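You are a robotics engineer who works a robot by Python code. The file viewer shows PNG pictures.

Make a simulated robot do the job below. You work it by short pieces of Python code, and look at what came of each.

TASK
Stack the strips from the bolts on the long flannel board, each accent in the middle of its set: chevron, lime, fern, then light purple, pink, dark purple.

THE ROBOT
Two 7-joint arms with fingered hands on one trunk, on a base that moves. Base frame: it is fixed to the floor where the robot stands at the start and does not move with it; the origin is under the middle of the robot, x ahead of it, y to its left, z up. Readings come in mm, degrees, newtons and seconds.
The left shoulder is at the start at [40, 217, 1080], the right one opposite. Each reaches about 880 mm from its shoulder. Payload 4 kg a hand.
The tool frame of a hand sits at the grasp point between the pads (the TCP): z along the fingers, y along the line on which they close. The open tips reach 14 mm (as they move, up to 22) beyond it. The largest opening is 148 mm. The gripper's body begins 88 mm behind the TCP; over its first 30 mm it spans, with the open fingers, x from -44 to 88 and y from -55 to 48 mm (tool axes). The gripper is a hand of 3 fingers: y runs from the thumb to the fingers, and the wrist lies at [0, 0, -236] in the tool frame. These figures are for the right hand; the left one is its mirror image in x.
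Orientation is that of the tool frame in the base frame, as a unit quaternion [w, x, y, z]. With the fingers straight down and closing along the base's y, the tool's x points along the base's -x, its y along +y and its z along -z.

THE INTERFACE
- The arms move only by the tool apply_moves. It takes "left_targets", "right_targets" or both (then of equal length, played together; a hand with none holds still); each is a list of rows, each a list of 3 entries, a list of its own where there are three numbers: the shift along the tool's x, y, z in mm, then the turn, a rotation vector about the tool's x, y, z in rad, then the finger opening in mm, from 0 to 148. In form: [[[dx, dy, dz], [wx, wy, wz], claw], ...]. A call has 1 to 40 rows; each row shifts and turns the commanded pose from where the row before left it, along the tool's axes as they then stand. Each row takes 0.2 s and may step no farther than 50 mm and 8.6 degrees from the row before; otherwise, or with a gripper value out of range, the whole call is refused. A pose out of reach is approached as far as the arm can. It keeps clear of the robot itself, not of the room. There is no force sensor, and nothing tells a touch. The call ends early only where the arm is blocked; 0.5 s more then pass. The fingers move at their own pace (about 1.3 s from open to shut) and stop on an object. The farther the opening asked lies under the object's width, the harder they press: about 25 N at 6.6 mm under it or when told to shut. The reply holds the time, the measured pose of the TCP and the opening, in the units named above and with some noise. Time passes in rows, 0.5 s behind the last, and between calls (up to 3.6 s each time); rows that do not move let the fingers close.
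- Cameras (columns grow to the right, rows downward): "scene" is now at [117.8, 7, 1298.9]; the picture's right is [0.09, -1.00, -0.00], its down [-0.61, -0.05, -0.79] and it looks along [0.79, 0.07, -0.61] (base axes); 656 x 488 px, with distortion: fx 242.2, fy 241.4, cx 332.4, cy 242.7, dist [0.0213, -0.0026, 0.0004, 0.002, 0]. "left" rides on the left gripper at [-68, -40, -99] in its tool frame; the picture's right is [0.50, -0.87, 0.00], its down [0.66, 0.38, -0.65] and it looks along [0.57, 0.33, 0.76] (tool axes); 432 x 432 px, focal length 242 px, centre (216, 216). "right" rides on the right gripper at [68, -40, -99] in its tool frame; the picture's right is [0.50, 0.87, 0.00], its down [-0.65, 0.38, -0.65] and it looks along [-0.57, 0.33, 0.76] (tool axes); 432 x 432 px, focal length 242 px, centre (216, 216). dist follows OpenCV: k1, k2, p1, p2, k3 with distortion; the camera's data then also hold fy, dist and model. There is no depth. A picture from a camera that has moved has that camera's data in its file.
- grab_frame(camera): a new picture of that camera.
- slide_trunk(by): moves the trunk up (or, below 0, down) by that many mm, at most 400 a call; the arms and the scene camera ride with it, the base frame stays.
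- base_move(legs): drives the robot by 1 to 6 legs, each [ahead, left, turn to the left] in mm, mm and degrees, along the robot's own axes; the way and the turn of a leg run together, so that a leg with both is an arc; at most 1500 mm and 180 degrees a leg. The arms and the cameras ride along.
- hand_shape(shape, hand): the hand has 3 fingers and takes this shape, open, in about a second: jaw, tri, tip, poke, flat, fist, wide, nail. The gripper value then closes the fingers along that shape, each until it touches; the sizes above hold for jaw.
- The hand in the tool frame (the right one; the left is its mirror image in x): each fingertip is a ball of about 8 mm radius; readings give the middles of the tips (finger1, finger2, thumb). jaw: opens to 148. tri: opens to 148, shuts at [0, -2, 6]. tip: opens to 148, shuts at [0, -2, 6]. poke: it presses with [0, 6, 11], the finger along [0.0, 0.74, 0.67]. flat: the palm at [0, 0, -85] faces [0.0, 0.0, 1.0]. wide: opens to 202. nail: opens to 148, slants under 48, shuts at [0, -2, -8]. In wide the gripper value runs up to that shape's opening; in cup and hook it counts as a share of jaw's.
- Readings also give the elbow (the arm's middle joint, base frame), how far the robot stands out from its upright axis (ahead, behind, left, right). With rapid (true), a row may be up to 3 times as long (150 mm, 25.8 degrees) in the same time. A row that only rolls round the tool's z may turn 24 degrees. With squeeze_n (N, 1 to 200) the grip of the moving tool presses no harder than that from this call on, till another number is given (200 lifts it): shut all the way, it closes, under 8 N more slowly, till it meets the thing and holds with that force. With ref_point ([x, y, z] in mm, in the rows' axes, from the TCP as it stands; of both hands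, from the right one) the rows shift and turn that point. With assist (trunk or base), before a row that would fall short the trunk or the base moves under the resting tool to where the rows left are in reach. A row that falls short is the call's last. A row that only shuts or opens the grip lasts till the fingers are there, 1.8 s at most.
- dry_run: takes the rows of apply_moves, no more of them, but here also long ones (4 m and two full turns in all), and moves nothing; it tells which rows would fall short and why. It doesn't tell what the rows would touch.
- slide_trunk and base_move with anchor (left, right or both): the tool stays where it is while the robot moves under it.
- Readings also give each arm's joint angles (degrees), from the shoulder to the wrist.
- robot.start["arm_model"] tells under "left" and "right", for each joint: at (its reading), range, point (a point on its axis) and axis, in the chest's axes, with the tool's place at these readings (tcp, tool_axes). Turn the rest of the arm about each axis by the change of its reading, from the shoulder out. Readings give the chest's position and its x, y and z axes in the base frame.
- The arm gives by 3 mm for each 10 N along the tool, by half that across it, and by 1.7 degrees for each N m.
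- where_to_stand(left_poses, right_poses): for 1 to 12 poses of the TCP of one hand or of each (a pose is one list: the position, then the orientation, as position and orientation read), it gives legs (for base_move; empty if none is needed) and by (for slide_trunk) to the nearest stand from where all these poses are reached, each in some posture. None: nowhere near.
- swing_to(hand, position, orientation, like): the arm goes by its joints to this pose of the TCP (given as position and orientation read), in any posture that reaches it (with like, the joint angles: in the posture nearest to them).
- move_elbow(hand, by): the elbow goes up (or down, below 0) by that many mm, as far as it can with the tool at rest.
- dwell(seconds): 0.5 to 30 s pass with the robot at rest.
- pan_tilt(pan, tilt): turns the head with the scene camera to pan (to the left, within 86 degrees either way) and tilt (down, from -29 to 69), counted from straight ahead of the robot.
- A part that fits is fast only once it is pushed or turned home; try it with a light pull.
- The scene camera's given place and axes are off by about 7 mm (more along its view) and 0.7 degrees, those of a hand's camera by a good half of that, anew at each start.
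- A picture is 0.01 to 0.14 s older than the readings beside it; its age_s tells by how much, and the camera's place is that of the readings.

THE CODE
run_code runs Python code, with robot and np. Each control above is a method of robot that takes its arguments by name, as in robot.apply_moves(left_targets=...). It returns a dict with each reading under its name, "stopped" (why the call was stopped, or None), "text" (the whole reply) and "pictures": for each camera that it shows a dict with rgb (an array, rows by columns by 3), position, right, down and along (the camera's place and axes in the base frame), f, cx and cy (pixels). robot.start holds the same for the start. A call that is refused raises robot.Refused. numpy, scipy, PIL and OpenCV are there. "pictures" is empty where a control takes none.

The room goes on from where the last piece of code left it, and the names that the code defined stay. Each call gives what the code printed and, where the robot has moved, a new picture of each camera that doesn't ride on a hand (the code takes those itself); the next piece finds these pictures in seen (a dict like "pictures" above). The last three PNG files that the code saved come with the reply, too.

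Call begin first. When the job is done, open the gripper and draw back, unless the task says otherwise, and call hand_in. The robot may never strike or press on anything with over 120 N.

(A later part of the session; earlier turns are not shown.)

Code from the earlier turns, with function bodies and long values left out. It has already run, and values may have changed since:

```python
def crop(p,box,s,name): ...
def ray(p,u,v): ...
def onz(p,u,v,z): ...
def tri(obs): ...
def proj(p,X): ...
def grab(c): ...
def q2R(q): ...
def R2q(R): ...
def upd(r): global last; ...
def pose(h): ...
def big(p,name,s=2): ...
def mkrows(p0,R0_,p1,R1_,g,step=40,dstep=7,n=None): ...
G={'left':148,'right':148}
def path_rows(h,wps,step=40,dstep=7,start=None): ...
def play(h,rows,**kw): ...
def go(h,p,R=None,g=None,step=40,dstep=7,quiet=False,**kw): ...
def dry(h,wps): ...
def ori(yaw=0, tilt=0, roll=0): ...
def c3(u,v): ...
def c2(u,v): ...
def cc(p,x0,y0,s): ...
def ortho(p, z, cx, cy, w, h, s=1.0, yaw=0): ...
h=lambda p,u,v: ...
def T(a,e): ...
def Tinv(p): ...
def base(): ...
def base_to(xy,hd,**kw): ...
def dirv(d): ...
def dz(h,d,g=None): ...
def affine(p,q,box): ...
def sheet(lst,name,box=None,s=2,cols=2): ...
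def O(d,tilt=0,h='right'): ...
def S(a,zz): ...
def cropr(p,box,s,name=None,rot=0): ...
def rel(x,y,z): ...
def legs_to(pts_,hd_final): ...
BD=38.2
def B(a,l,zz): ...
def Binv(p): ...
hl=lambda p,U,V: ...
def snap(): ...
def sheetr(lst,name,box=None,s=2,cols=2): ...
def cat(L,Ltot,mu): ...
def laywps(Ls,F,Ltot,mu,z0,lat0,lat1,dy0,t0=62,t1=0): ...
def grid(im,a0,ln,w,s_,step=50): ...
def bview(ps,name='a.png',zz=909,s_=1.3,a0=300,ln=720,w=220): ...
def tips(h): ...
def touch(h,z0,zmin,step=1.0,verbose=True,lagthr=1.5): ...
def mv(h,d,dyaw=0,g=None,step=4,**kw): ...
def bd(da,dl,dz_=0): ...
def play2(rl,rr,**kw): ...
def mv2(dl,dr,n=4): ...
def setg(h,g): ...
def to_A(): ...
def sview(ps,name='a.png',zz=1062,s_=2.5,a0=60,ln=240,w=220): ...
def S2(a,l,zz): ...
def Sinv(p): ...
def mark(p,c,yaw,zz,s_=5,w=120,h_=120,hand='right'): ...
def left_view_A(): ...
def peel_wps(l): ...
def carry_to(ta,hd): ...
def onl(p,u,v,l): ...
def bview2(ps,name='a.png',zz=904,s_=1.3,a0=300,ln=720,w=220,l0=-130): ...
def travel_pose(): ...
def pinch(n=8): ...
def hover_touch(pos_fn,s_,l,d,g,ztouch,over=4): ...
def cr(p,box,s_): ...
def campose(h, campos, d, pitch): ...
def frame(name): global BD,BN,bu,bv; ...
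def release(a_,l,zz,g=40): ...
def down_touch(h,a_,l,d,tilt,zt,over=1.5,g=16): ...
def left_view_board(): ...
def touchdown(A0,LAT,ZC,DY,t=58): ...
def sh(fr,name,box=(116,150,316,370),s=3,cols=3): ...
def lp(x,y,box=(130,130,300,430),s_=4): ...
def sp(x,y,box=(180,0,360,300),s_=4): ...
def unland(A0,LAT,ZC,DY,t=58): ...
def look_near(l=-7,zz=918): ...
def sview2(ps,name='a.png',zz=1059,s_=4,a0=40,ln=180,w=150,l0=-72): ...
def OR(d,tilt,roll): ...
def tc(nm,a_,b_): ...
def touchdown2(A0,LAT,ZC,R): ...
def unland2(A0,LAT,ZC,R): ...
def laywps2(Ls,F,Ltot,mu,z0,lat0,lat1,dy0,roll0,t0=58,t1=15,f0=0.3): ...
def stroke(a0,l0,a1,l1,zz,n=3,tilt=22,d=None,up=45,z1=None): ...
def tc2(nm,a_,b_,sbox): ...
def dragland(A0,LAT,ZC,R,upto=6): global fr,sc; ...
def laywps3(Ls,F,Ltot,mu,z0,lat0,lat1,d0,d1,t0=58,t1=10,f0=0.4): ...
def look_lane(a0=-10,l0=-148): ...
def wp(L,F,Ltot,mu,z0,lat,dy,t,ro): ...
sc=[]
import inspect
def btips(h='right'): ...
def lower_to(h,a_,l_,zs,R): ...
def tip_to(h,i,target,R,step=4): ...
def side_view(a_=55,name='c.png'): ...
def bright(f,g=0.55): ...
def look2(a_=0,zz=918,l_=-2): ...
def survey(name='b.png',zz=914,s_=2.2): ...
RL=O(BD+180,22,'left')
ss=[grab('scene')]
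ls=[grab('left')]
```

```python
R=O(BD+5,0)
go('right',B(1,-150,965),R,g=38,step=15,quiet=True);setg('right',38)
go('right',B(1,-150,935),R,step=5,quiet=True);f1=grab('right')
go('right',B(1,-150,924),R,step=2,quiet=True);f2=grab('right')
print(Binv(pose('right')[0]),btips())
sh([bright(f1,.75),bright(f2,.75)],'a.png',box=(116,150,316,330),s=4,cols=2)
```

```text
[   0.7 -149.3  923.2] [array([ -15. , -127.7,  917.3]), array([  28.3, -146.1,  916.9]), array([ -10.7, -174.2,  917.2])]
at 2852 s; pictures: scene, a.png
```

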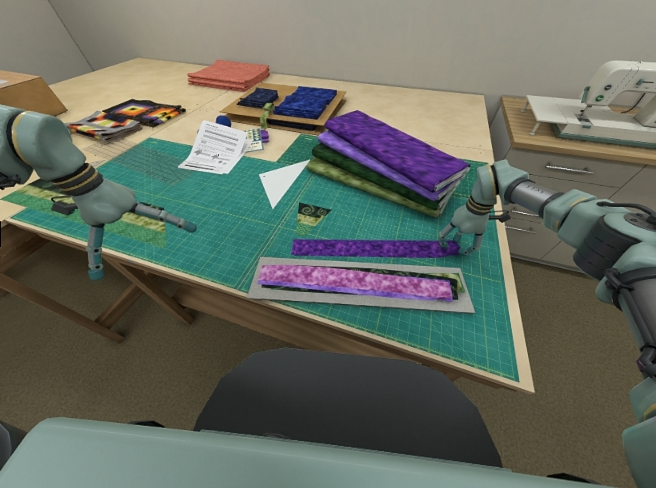

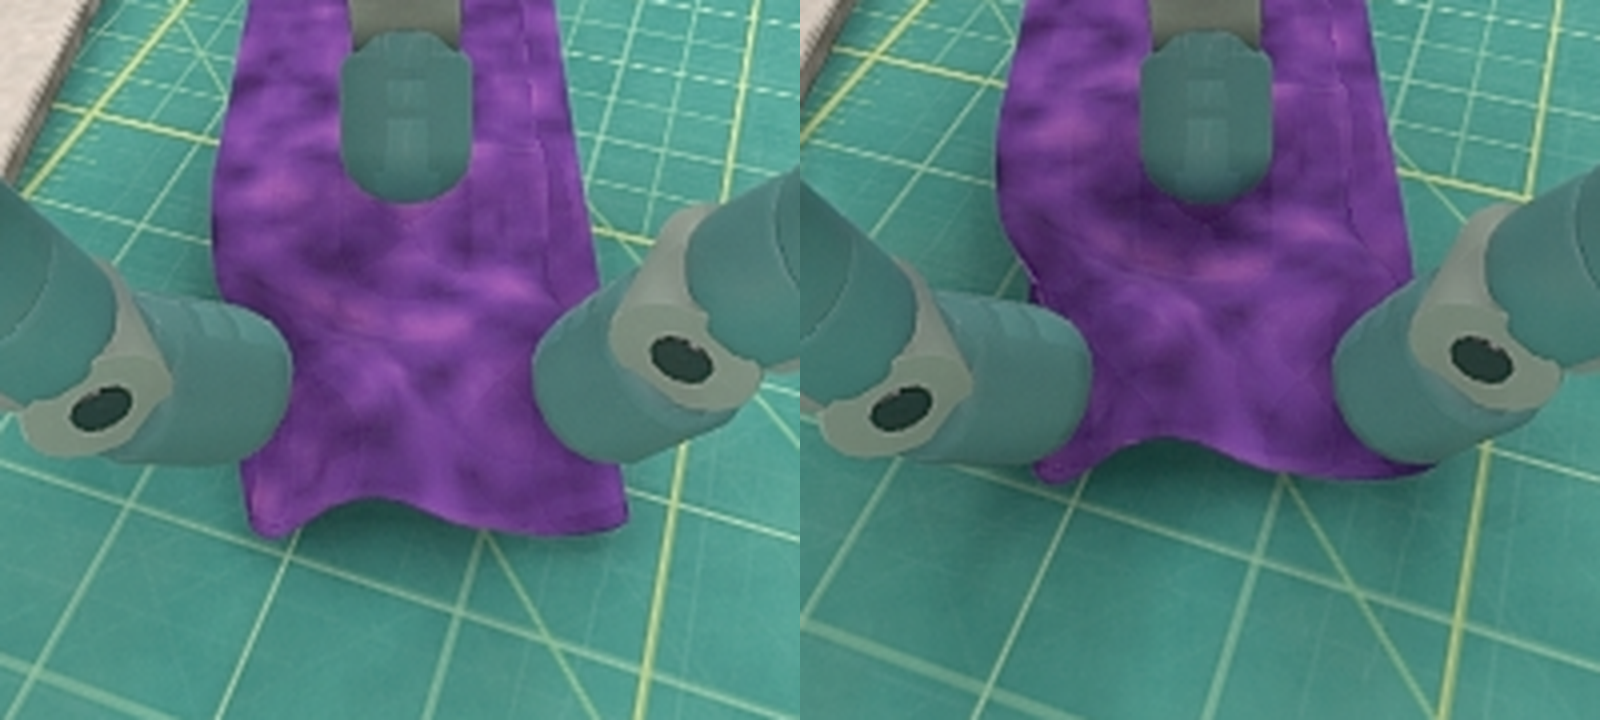

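```python
go('right',B(1.5,-152,923),R,step=2,quiet=True);print(Binv(pose('right')[0]))
fr=[]
r=play('right',[[[0,0,3.5],[0,0,0],38],[[0,0,3],[0,0,0],38],[[0,0,0],[0,0,0],0]],squeeze_n=10);print(Binv(pose('right')[0]),r['right_opening']);fr.append(grab('right'))
r=play('right',[[[0,0,-4],[0,0,0],0]]*3);print(Binv(pose('right')[0]),r['right_opening']);fr.append(grab('right'))
r=play('right',[[[0,0,-5],[0,0,0],0]]*4);print(Binv(pose('right')[0]),r['right_opening']);fr.append(grab('right'))
sh([bright(f,.7) for f in fr],'a.png',box=(116,150,316,330),s=3,cols=3)
s=grab('scene');crop(s,(400,200,520,290),8,'b.png')
```

```text
[   0.7 -152.5  922.9]
[  -0.6 -153.5  917.1] 19.1
[   0.6 -152.7  930. ] 0.0
[   0.5 -153.7  948.3] 0.0
at 2857 s; pictures: scene, a.png, b.png
```

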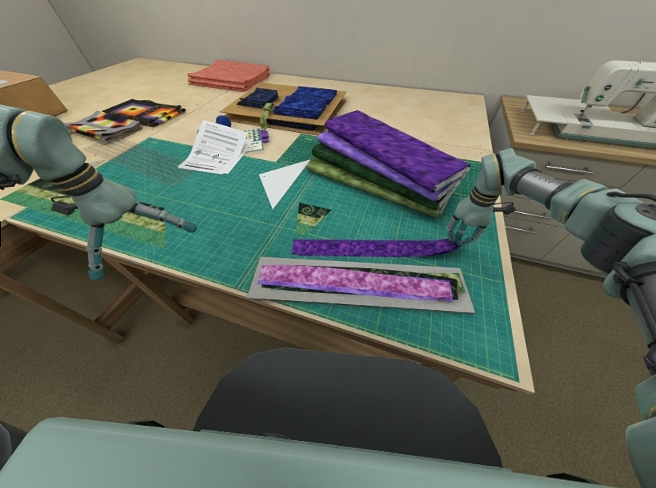

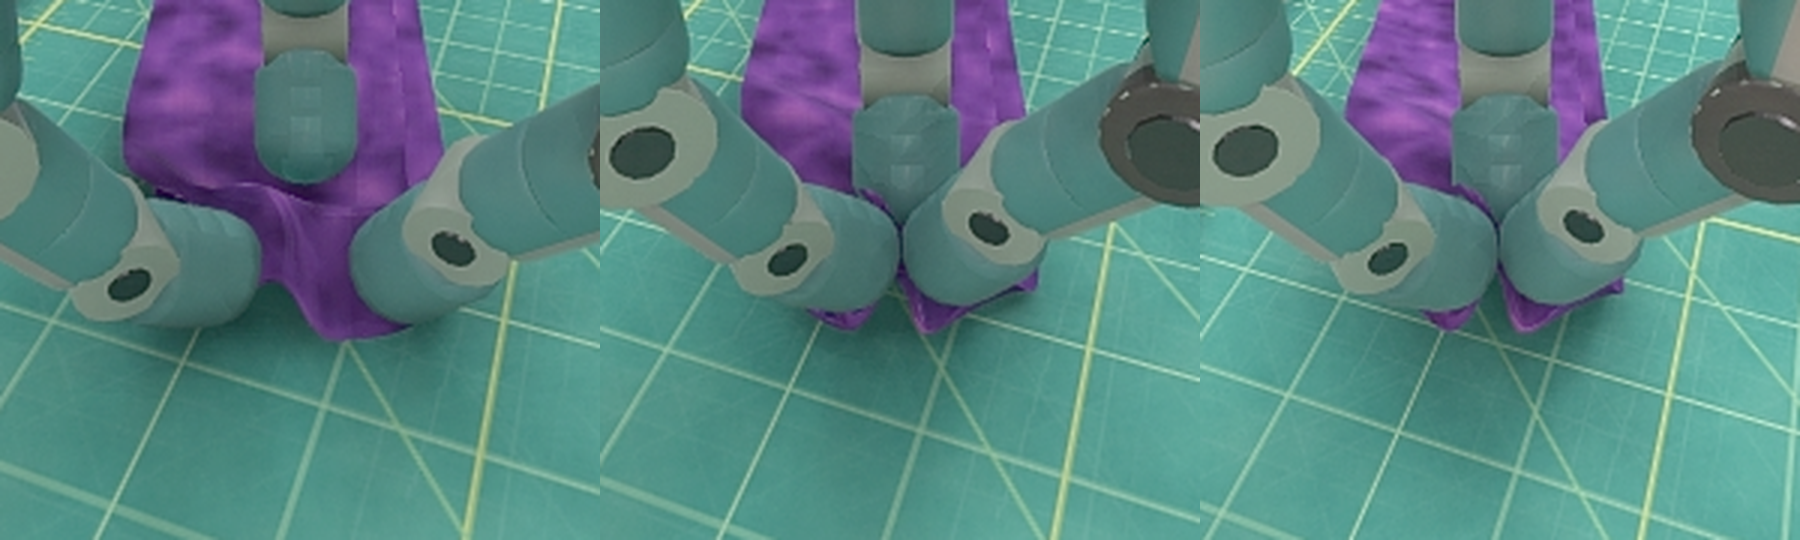

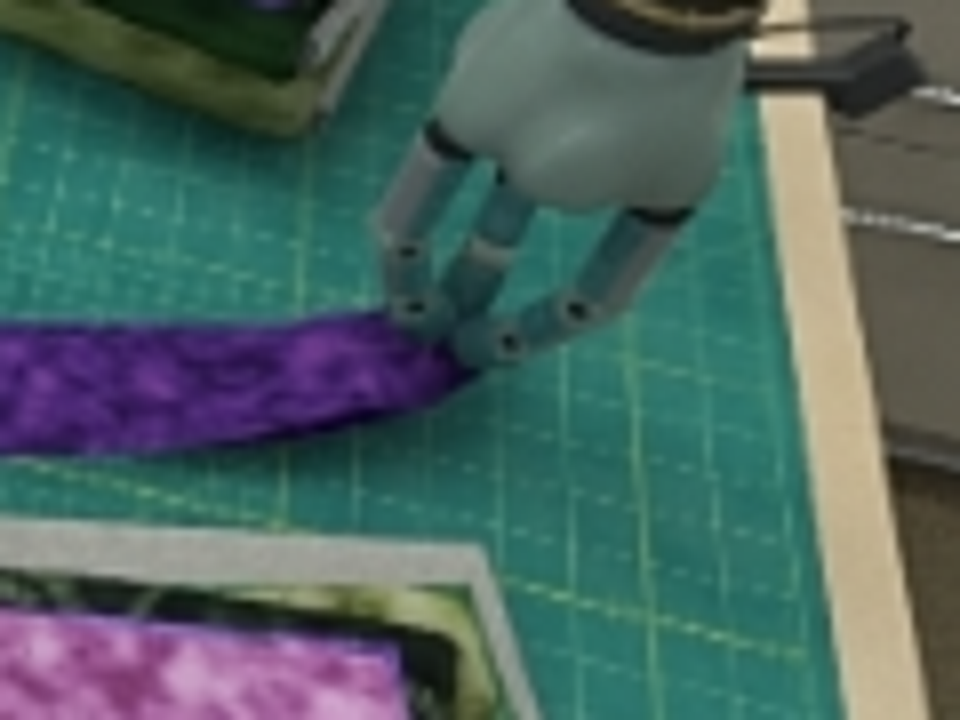

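```python
w=[]
for L,t,lat in [(380,12,-150),(300,22,-145),(220,35,-135),(150,45,-122),(90,52,-110)]:
    w.append(wp(L,505,525,0.45,915,lat,4,t,0));print(Binv(w[-1][0]))
w+= [(B(425,-100,1470),OR(BD+3,58,0))]
dry('right',w+[(B(460,-45,1505),O(BD,58)),(B(530,5,1500),O(BD,58))])
```

```text
[  -6.6 -150.   968.2]
[  31.7 -145.  1042.4]
[ 102.5 -135.  1136.7]
[ 191.9 -122.  1228.5]
[ 290.7 -110.  1311.4]
every row is in reach
right fingertips at the last pose, as now bent (base frame): [[929.0, 308.0, 1490.0], [939.0, 304.0, 1501.0], [938.0, 295.0, 1491.0]]
at 2857 s; pictures: scene
```

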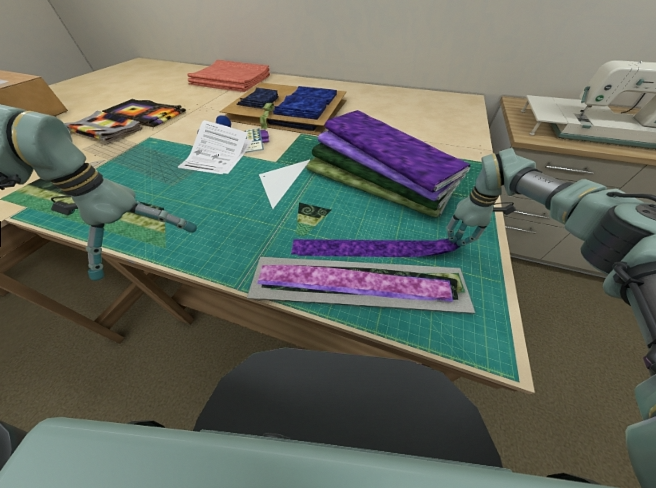

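```python
w[0]=(B(3,-150,975),w[0][1])
play('right',path_rows('right',w[:3],step=8,dstep=2));print(Binv(pose('right')[0]))
f1=grab('right');l=grab('left')
sh([bright(f1,.7),l],'a.png',box=(66,100,366,400),s=3,cols=2)
```

```text
[ 102.2 -133.6 1135.9]
at 2864 s; pictures: scene, a.png
```

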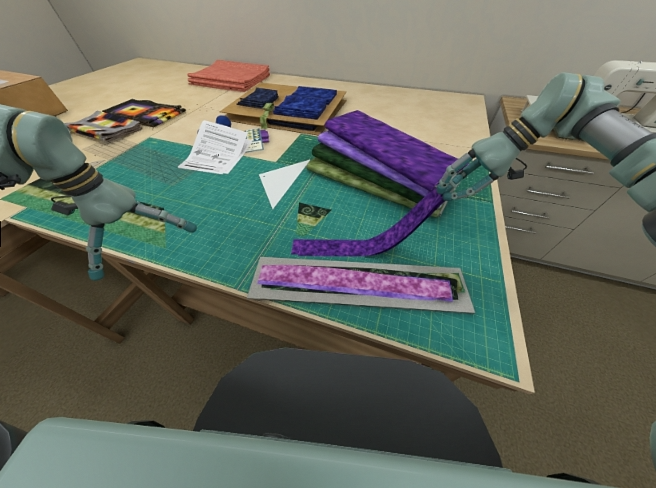

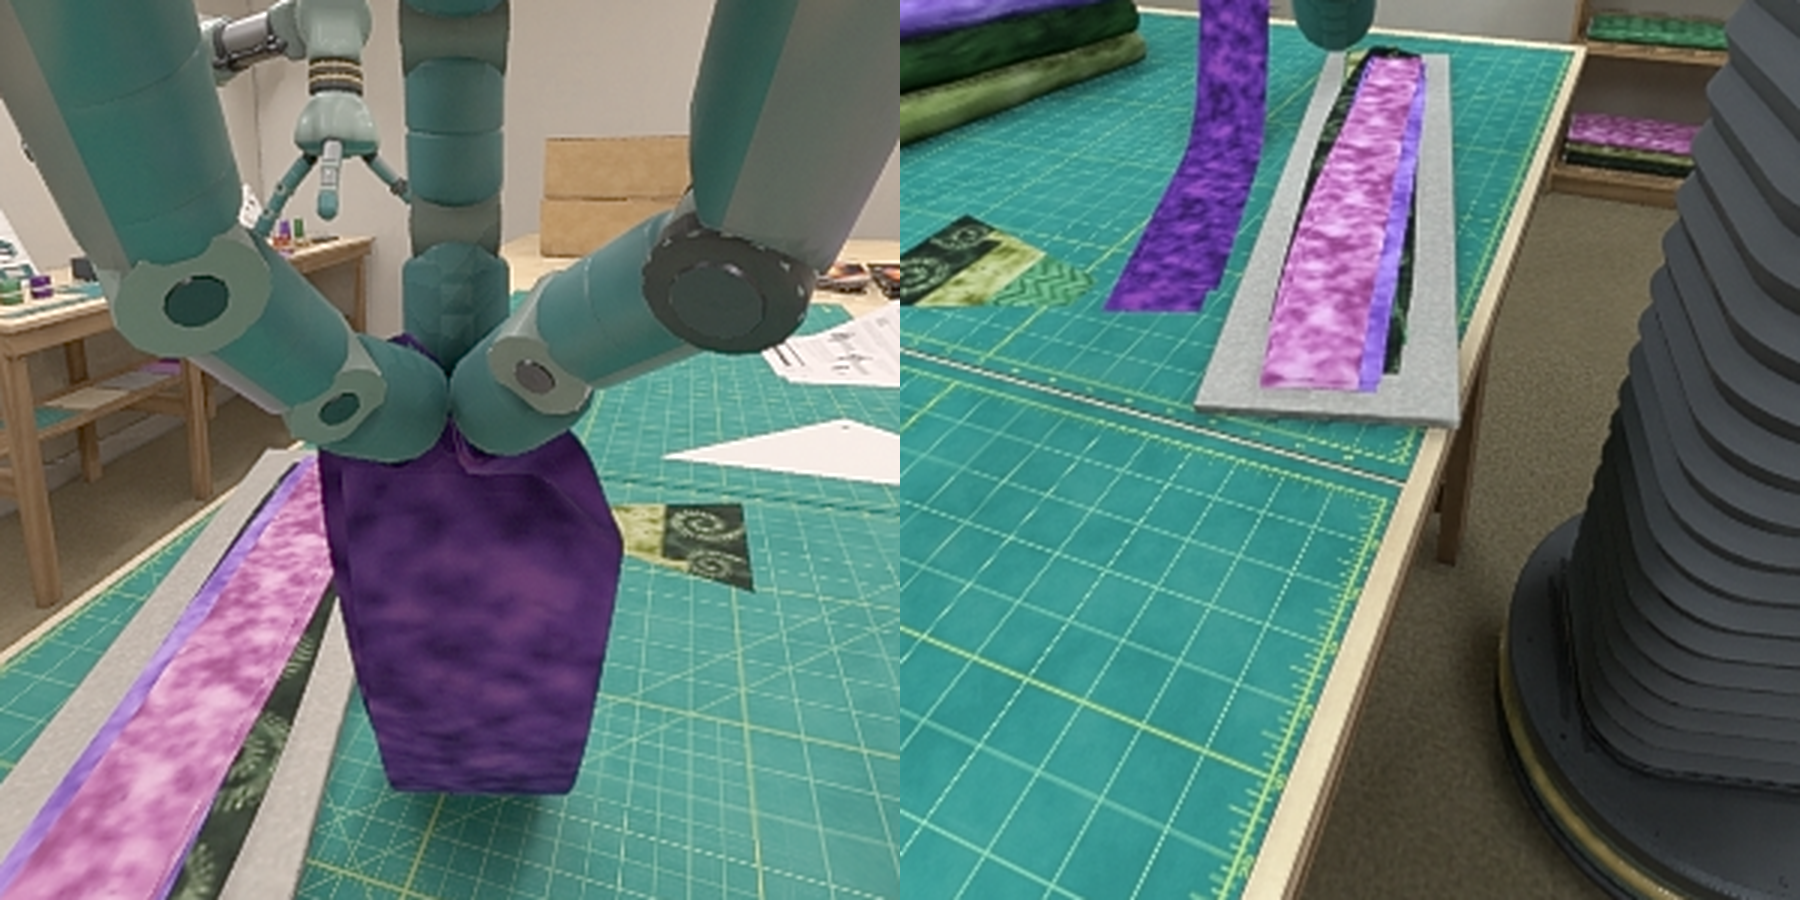

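```python
play('right',path_rows('right',w[3:],step=8,dstep=2));print(Binv(pose('right')[0]))
play('right',path_rows('right',[(B(460,-45,1505),O(BD,58)),(B(540,0,1500),O(BD,58))],step=5,dstep=2));print(Binv(pose('right')[0]))
upd(robot.dwell(seconds=8))
l=grab('left');s=grab('scene');f1=grab('right')
cropr(l,(130,130,300,430),4,'a.png',180);crop(s,(180,0,360,300),4,'b.png')
sh([bright(f1,.7)],'c.png',box=(66,130,366,430),s=3,cols=1)
```

```text
[ 425.8 -100.4 1470. ]
[ 541.2   -0.5 1500.5]
at 2894 s; pictures: scene, a.png, b.png, c.png
```

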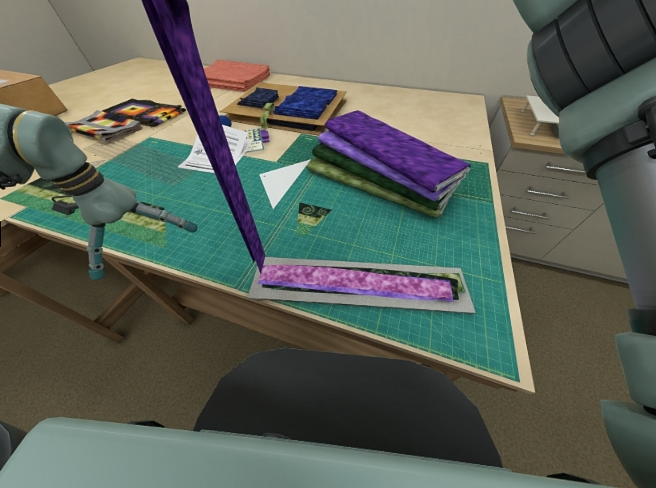

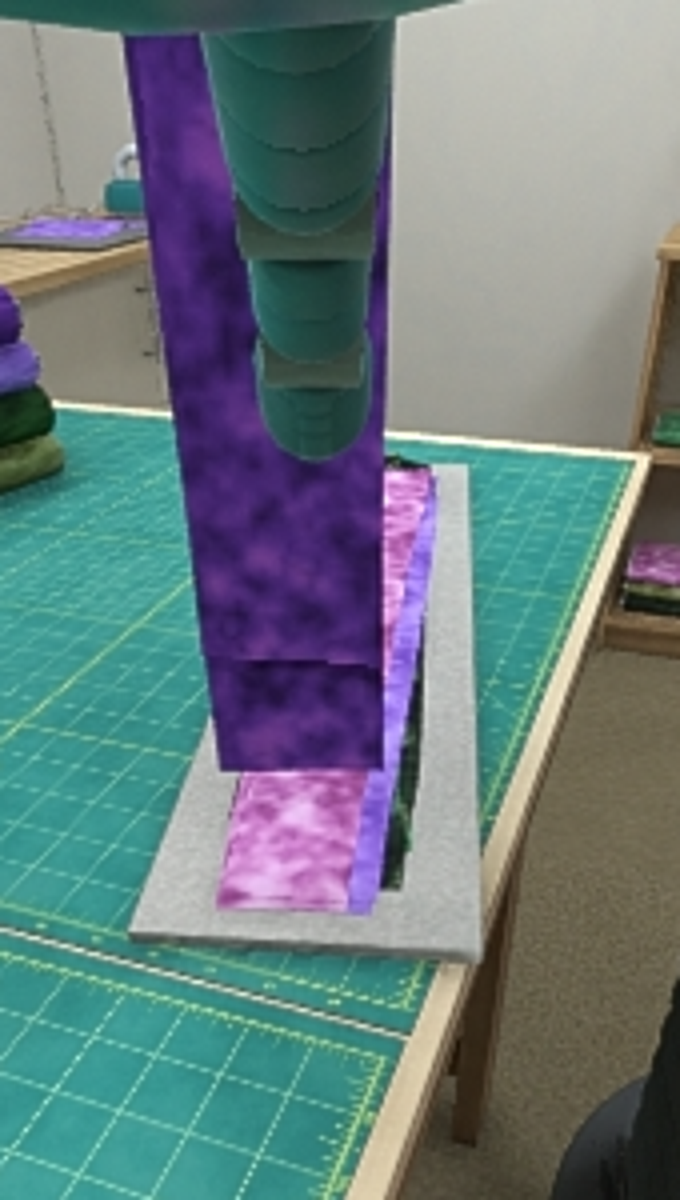

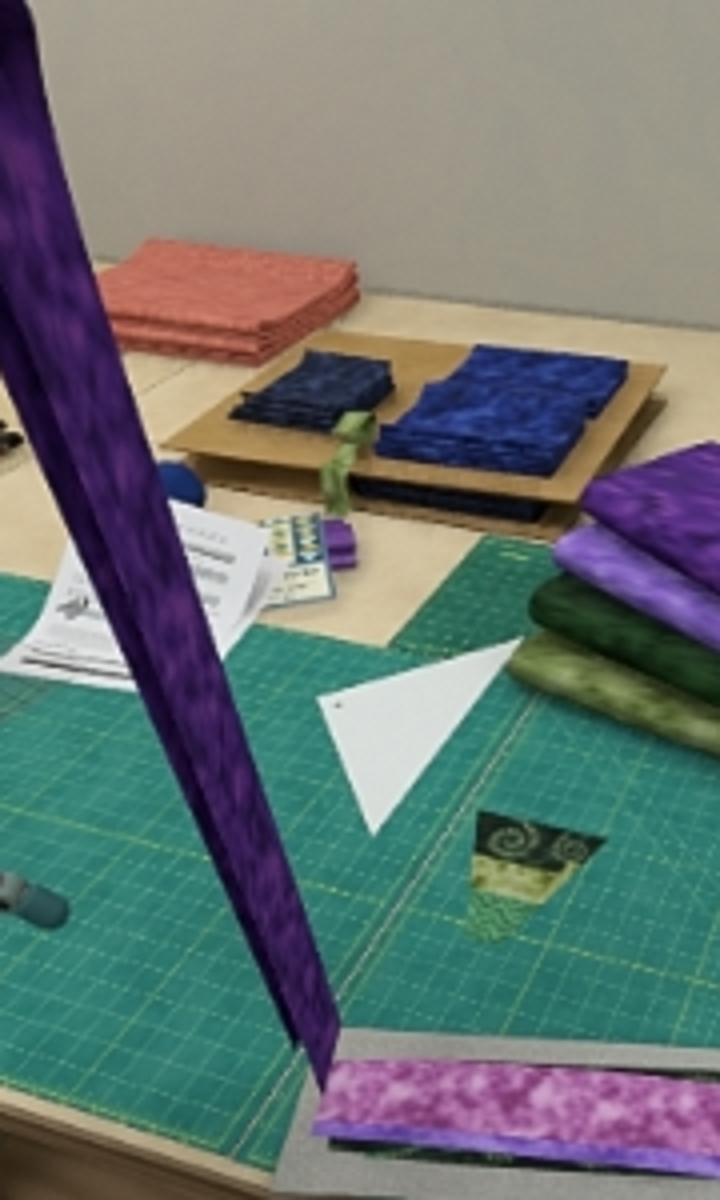

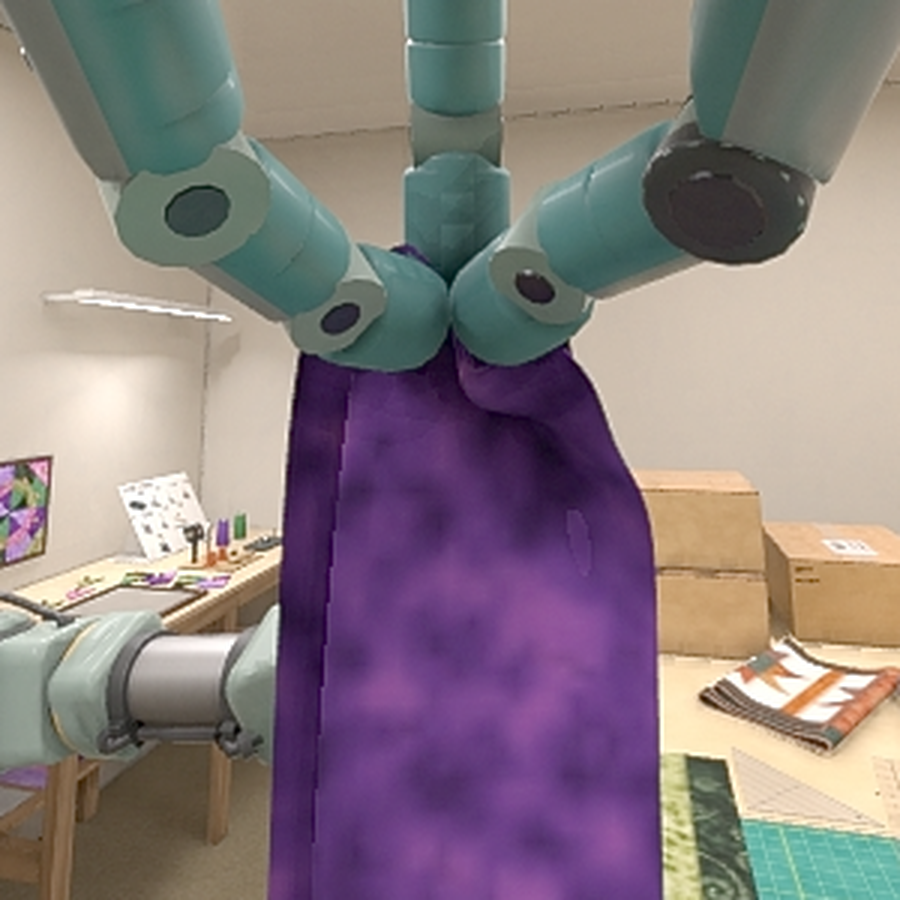

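```python
tc('lowL',(384,770),(325,1092));tc('lowR',(219,771),(341,1028));tc('topL',(381,665),(297,1045))
```

```text
lowL [551.8  33.6 958.3] [1.2, 1.2]
lowR [557.1 -28.4 953.2] [6.4, 6.4]
topL [ 558.6   31.7 1008.2] [1.2, 1.2]
at 2894 s; pictures: none, as the robot has not moved
```

```python
RD=OR(BD-5,58,0)
go('right',B(566,1,1480),RD,step=3,dstep=1,quiet=True);upd(robot.dwell(seconds=6))
l=grab('left');cropr(l,(130,130,300,430),4,'c.png',180)
dragland(566,1,1446,RD,upto=4)
sh(fr,'a.png',box=(142,200,262,380),s=4,cols=4)
sheet([p['rgb'] for p in sc],'b.png',box=(230,200,330,310),s=4,cols=4)
```

```text
at 2919 s; pictures: scene, c.png, a.png, b.png
```

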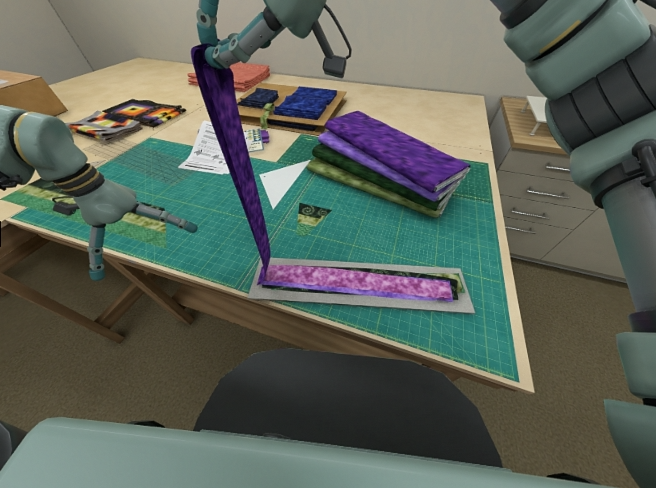

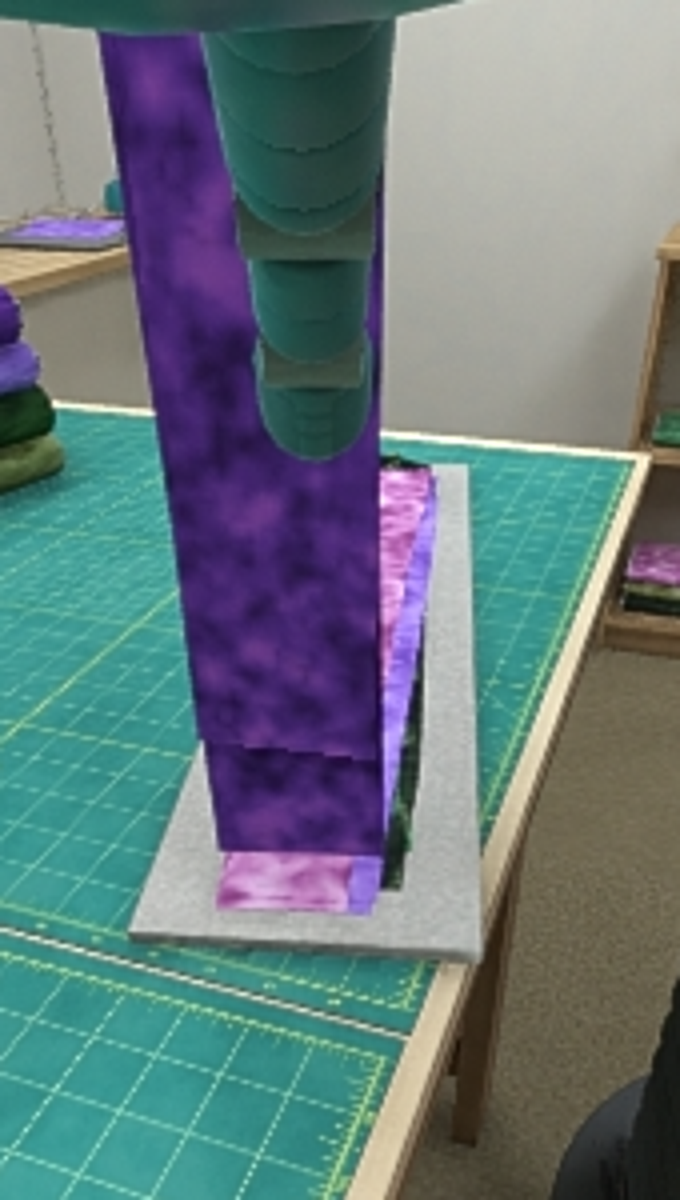

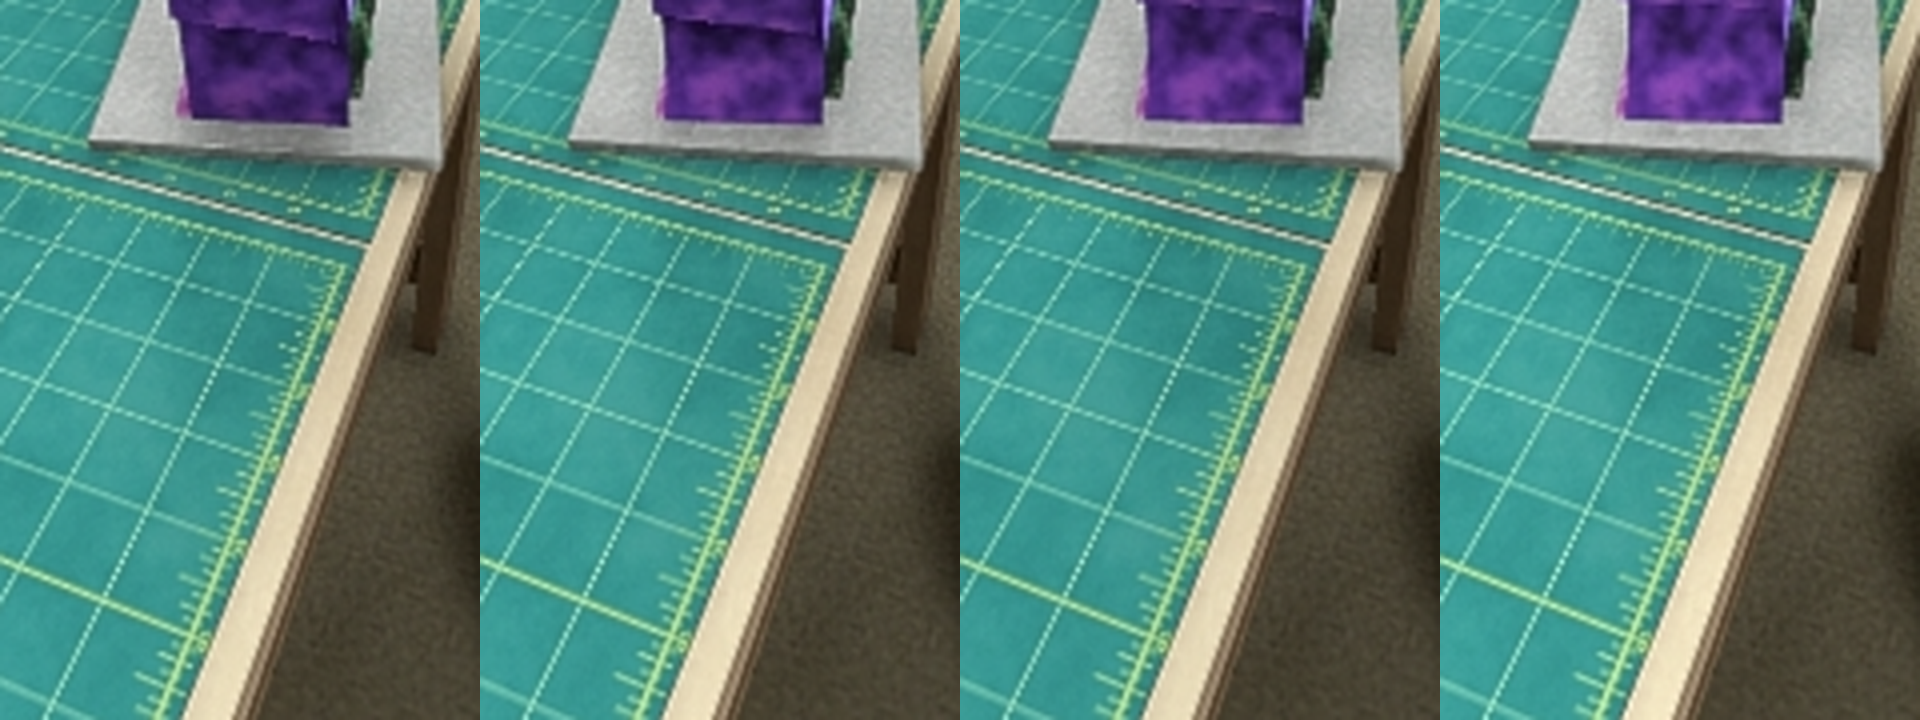

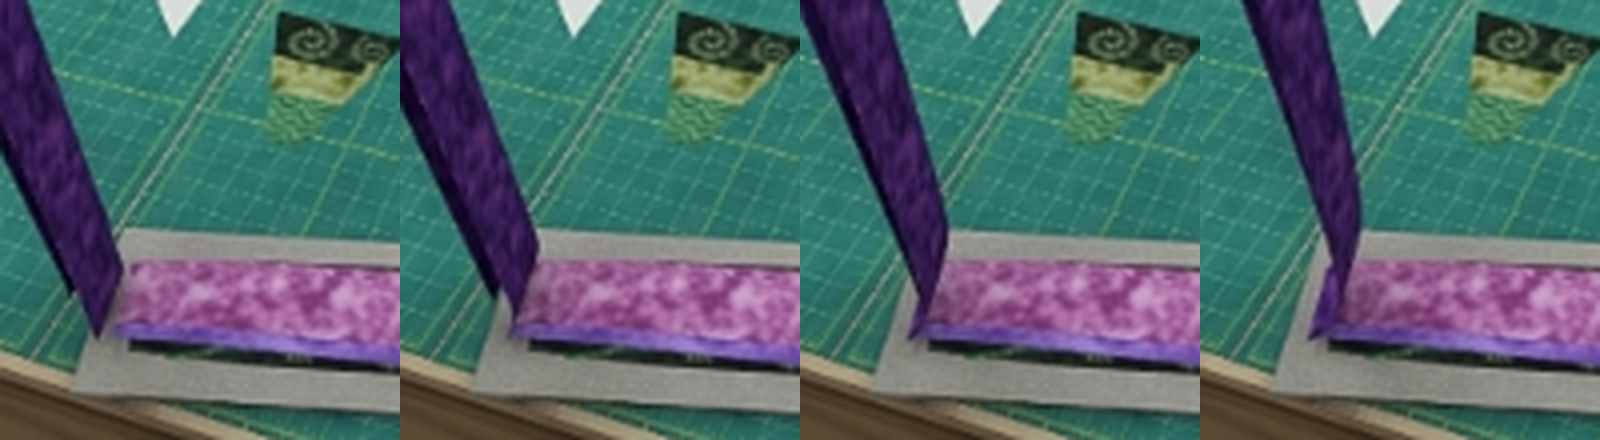

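```python
fr=[];sc=[]
for da,dz_ in [(-72,-18),(-90,-22),(-108,-27)]:
    go('right',B(566+da,1,1446+dz_),RD,step=2,quiet=True);snap();sc.append(grab('scene'))
sh(fr,'a.png',box=(142,110,262,260),s=5,cols=3)
sheet([p['rgb'] for p in sc],'b.png',box=(230,200,330,310),s=5,cols=3)
bview([fr[-1]],'c.png',zz=913,s_=4,a0=560,ln=140,w=180)
```

```text
at 2926 s; pictures: scene, a.png, b.png, c.png
```

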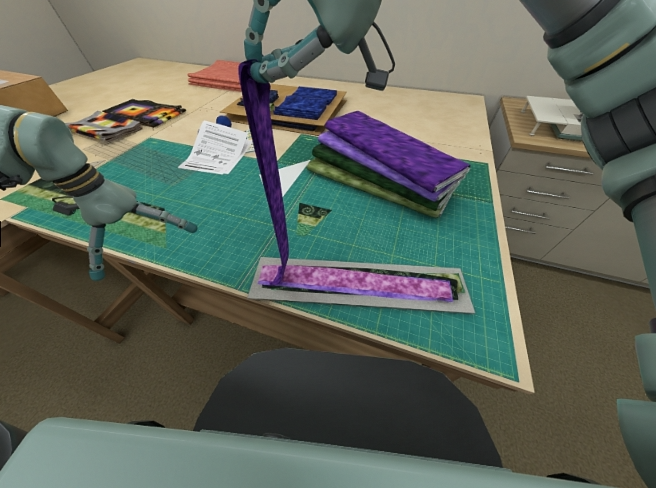

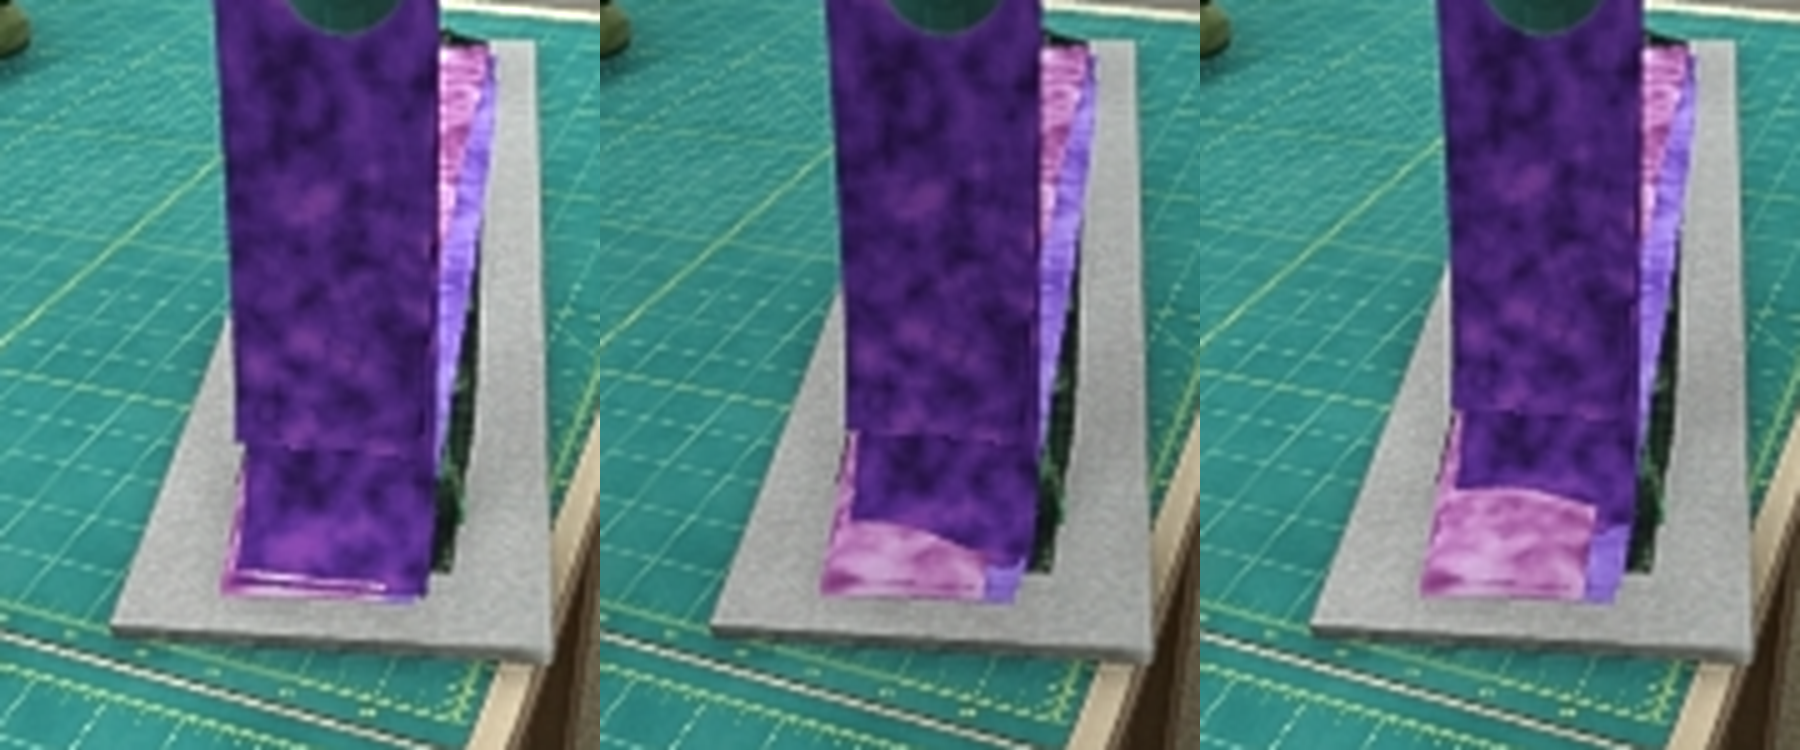

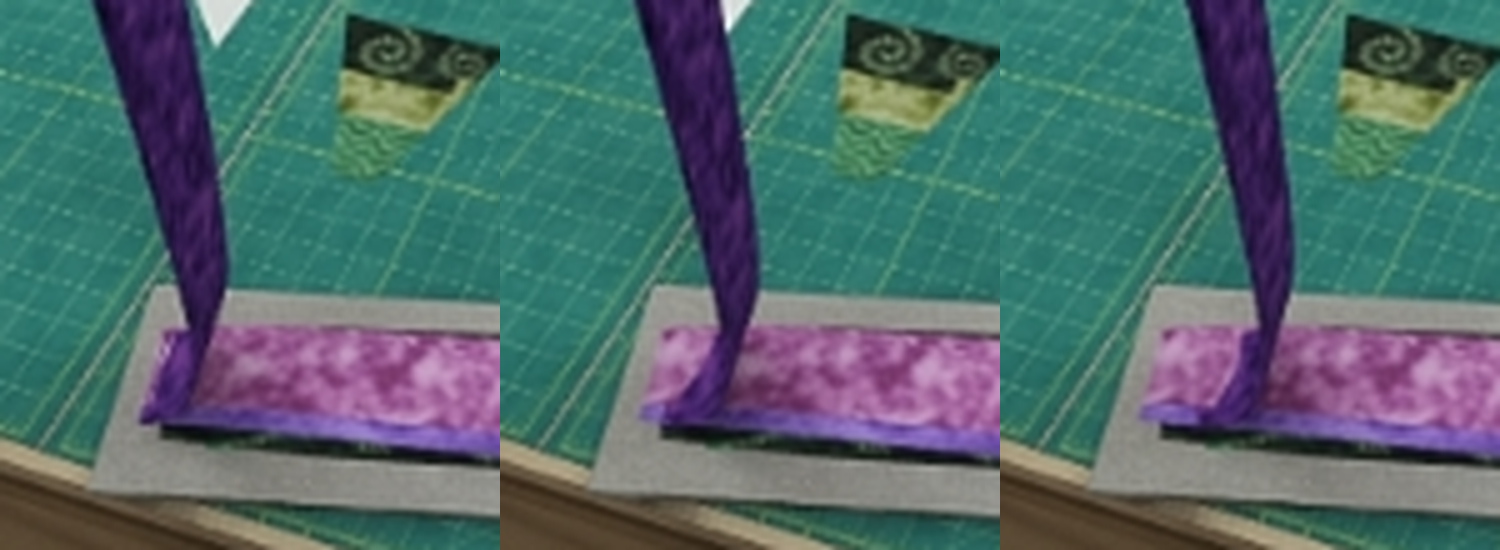

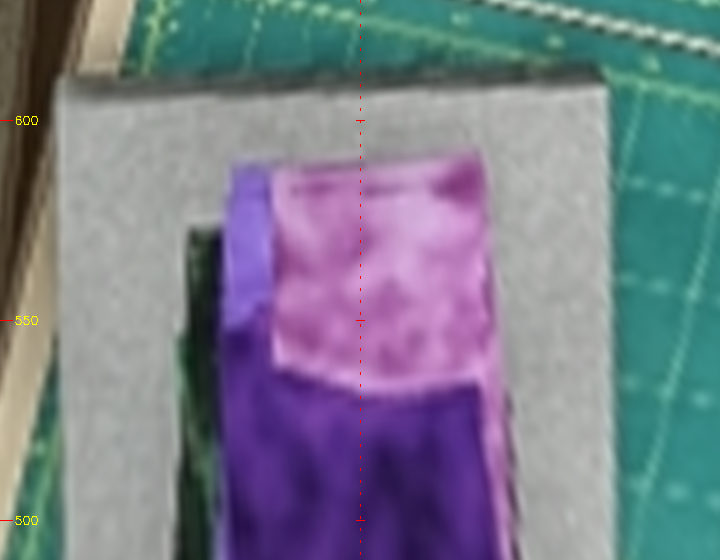

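```python
w=laywps2([40,70,110,150],568,532,0.55,915,1,6,-5,0,f0=0.6)
for p,_ in w: print(Binv(p))
fr=[];sc=[]
for x in w:
    play('right',path_rows('right',[x],step=5,dstep=2));snap();sc.append(grab('scene'))
sh(fr,'a.png',box=(142,110,262,260),s=4,cols=4)
bview([fr[-1],sc[-1]],'c.png',zz=914,s_=3,a0=480,ln=300,w=180)
```

```text
[ 444.4    2.2 1385.5]
[ 375.6    2.8 1340.1]
[ 298.2    3.5 1280.8]
[ 233.4    4.1 1223.3]
at 2941 s; pictures: scene, a.png, c.png
```

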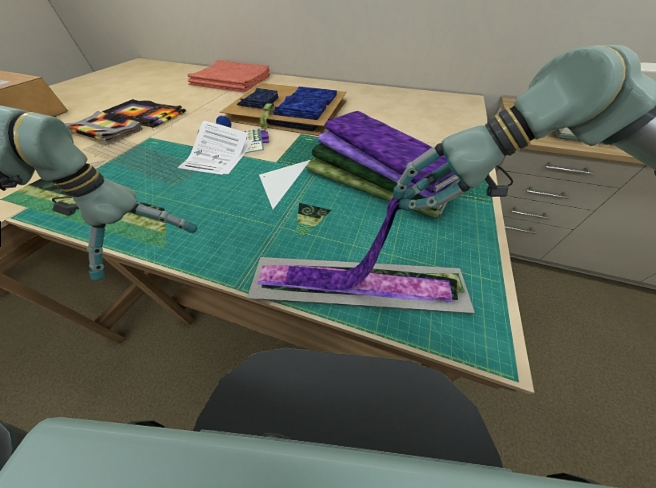

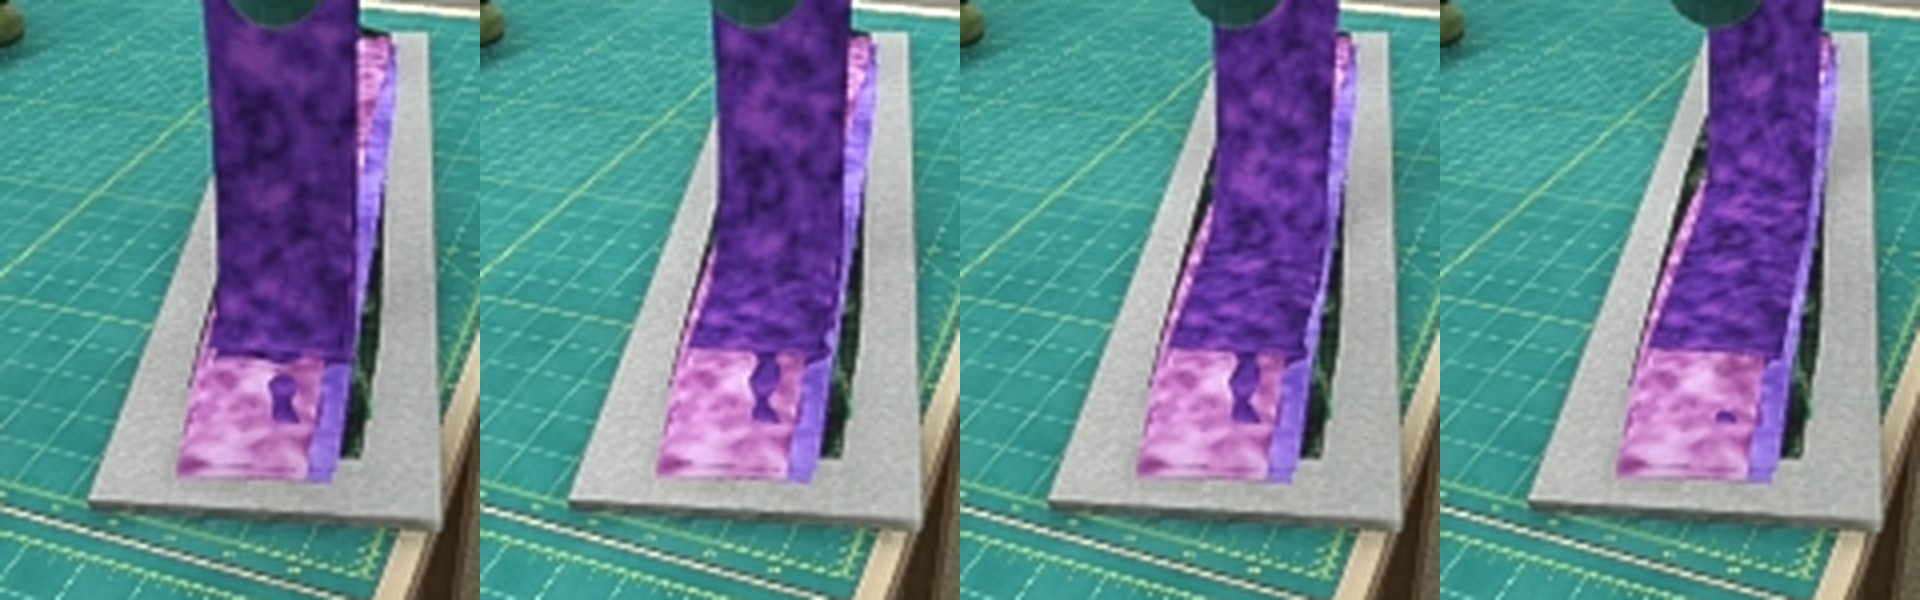

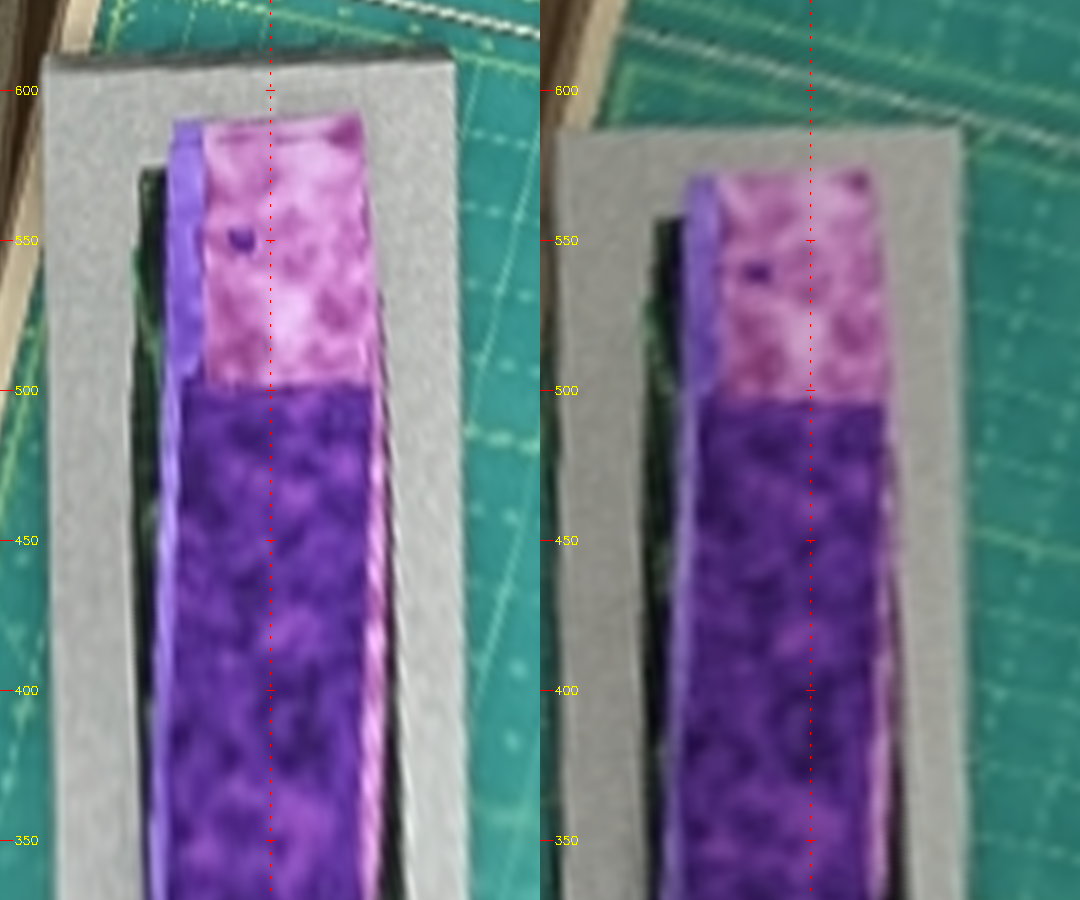

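```python
wb=w[::-1][1:]+[(B(470,1,1419),RD),(B(510,1,1440),RD),(B(545,1,1470),RD),(B(566,1,1480),RD)]
play('right',path_rows('right',wb,step=5,dstep=2))
upd(robot.dwell(seconds=6))
l=grab('left');cropr(l,(130,130,300,430),3,'c.png',180)
dragland(564,0,1446,RD,upto=5)
sh(fr,'a.png',box=(162,130,262,250),s=4,cols=5)
```

```text
at 2984 s; pictures: scene, c.png, a.png
```

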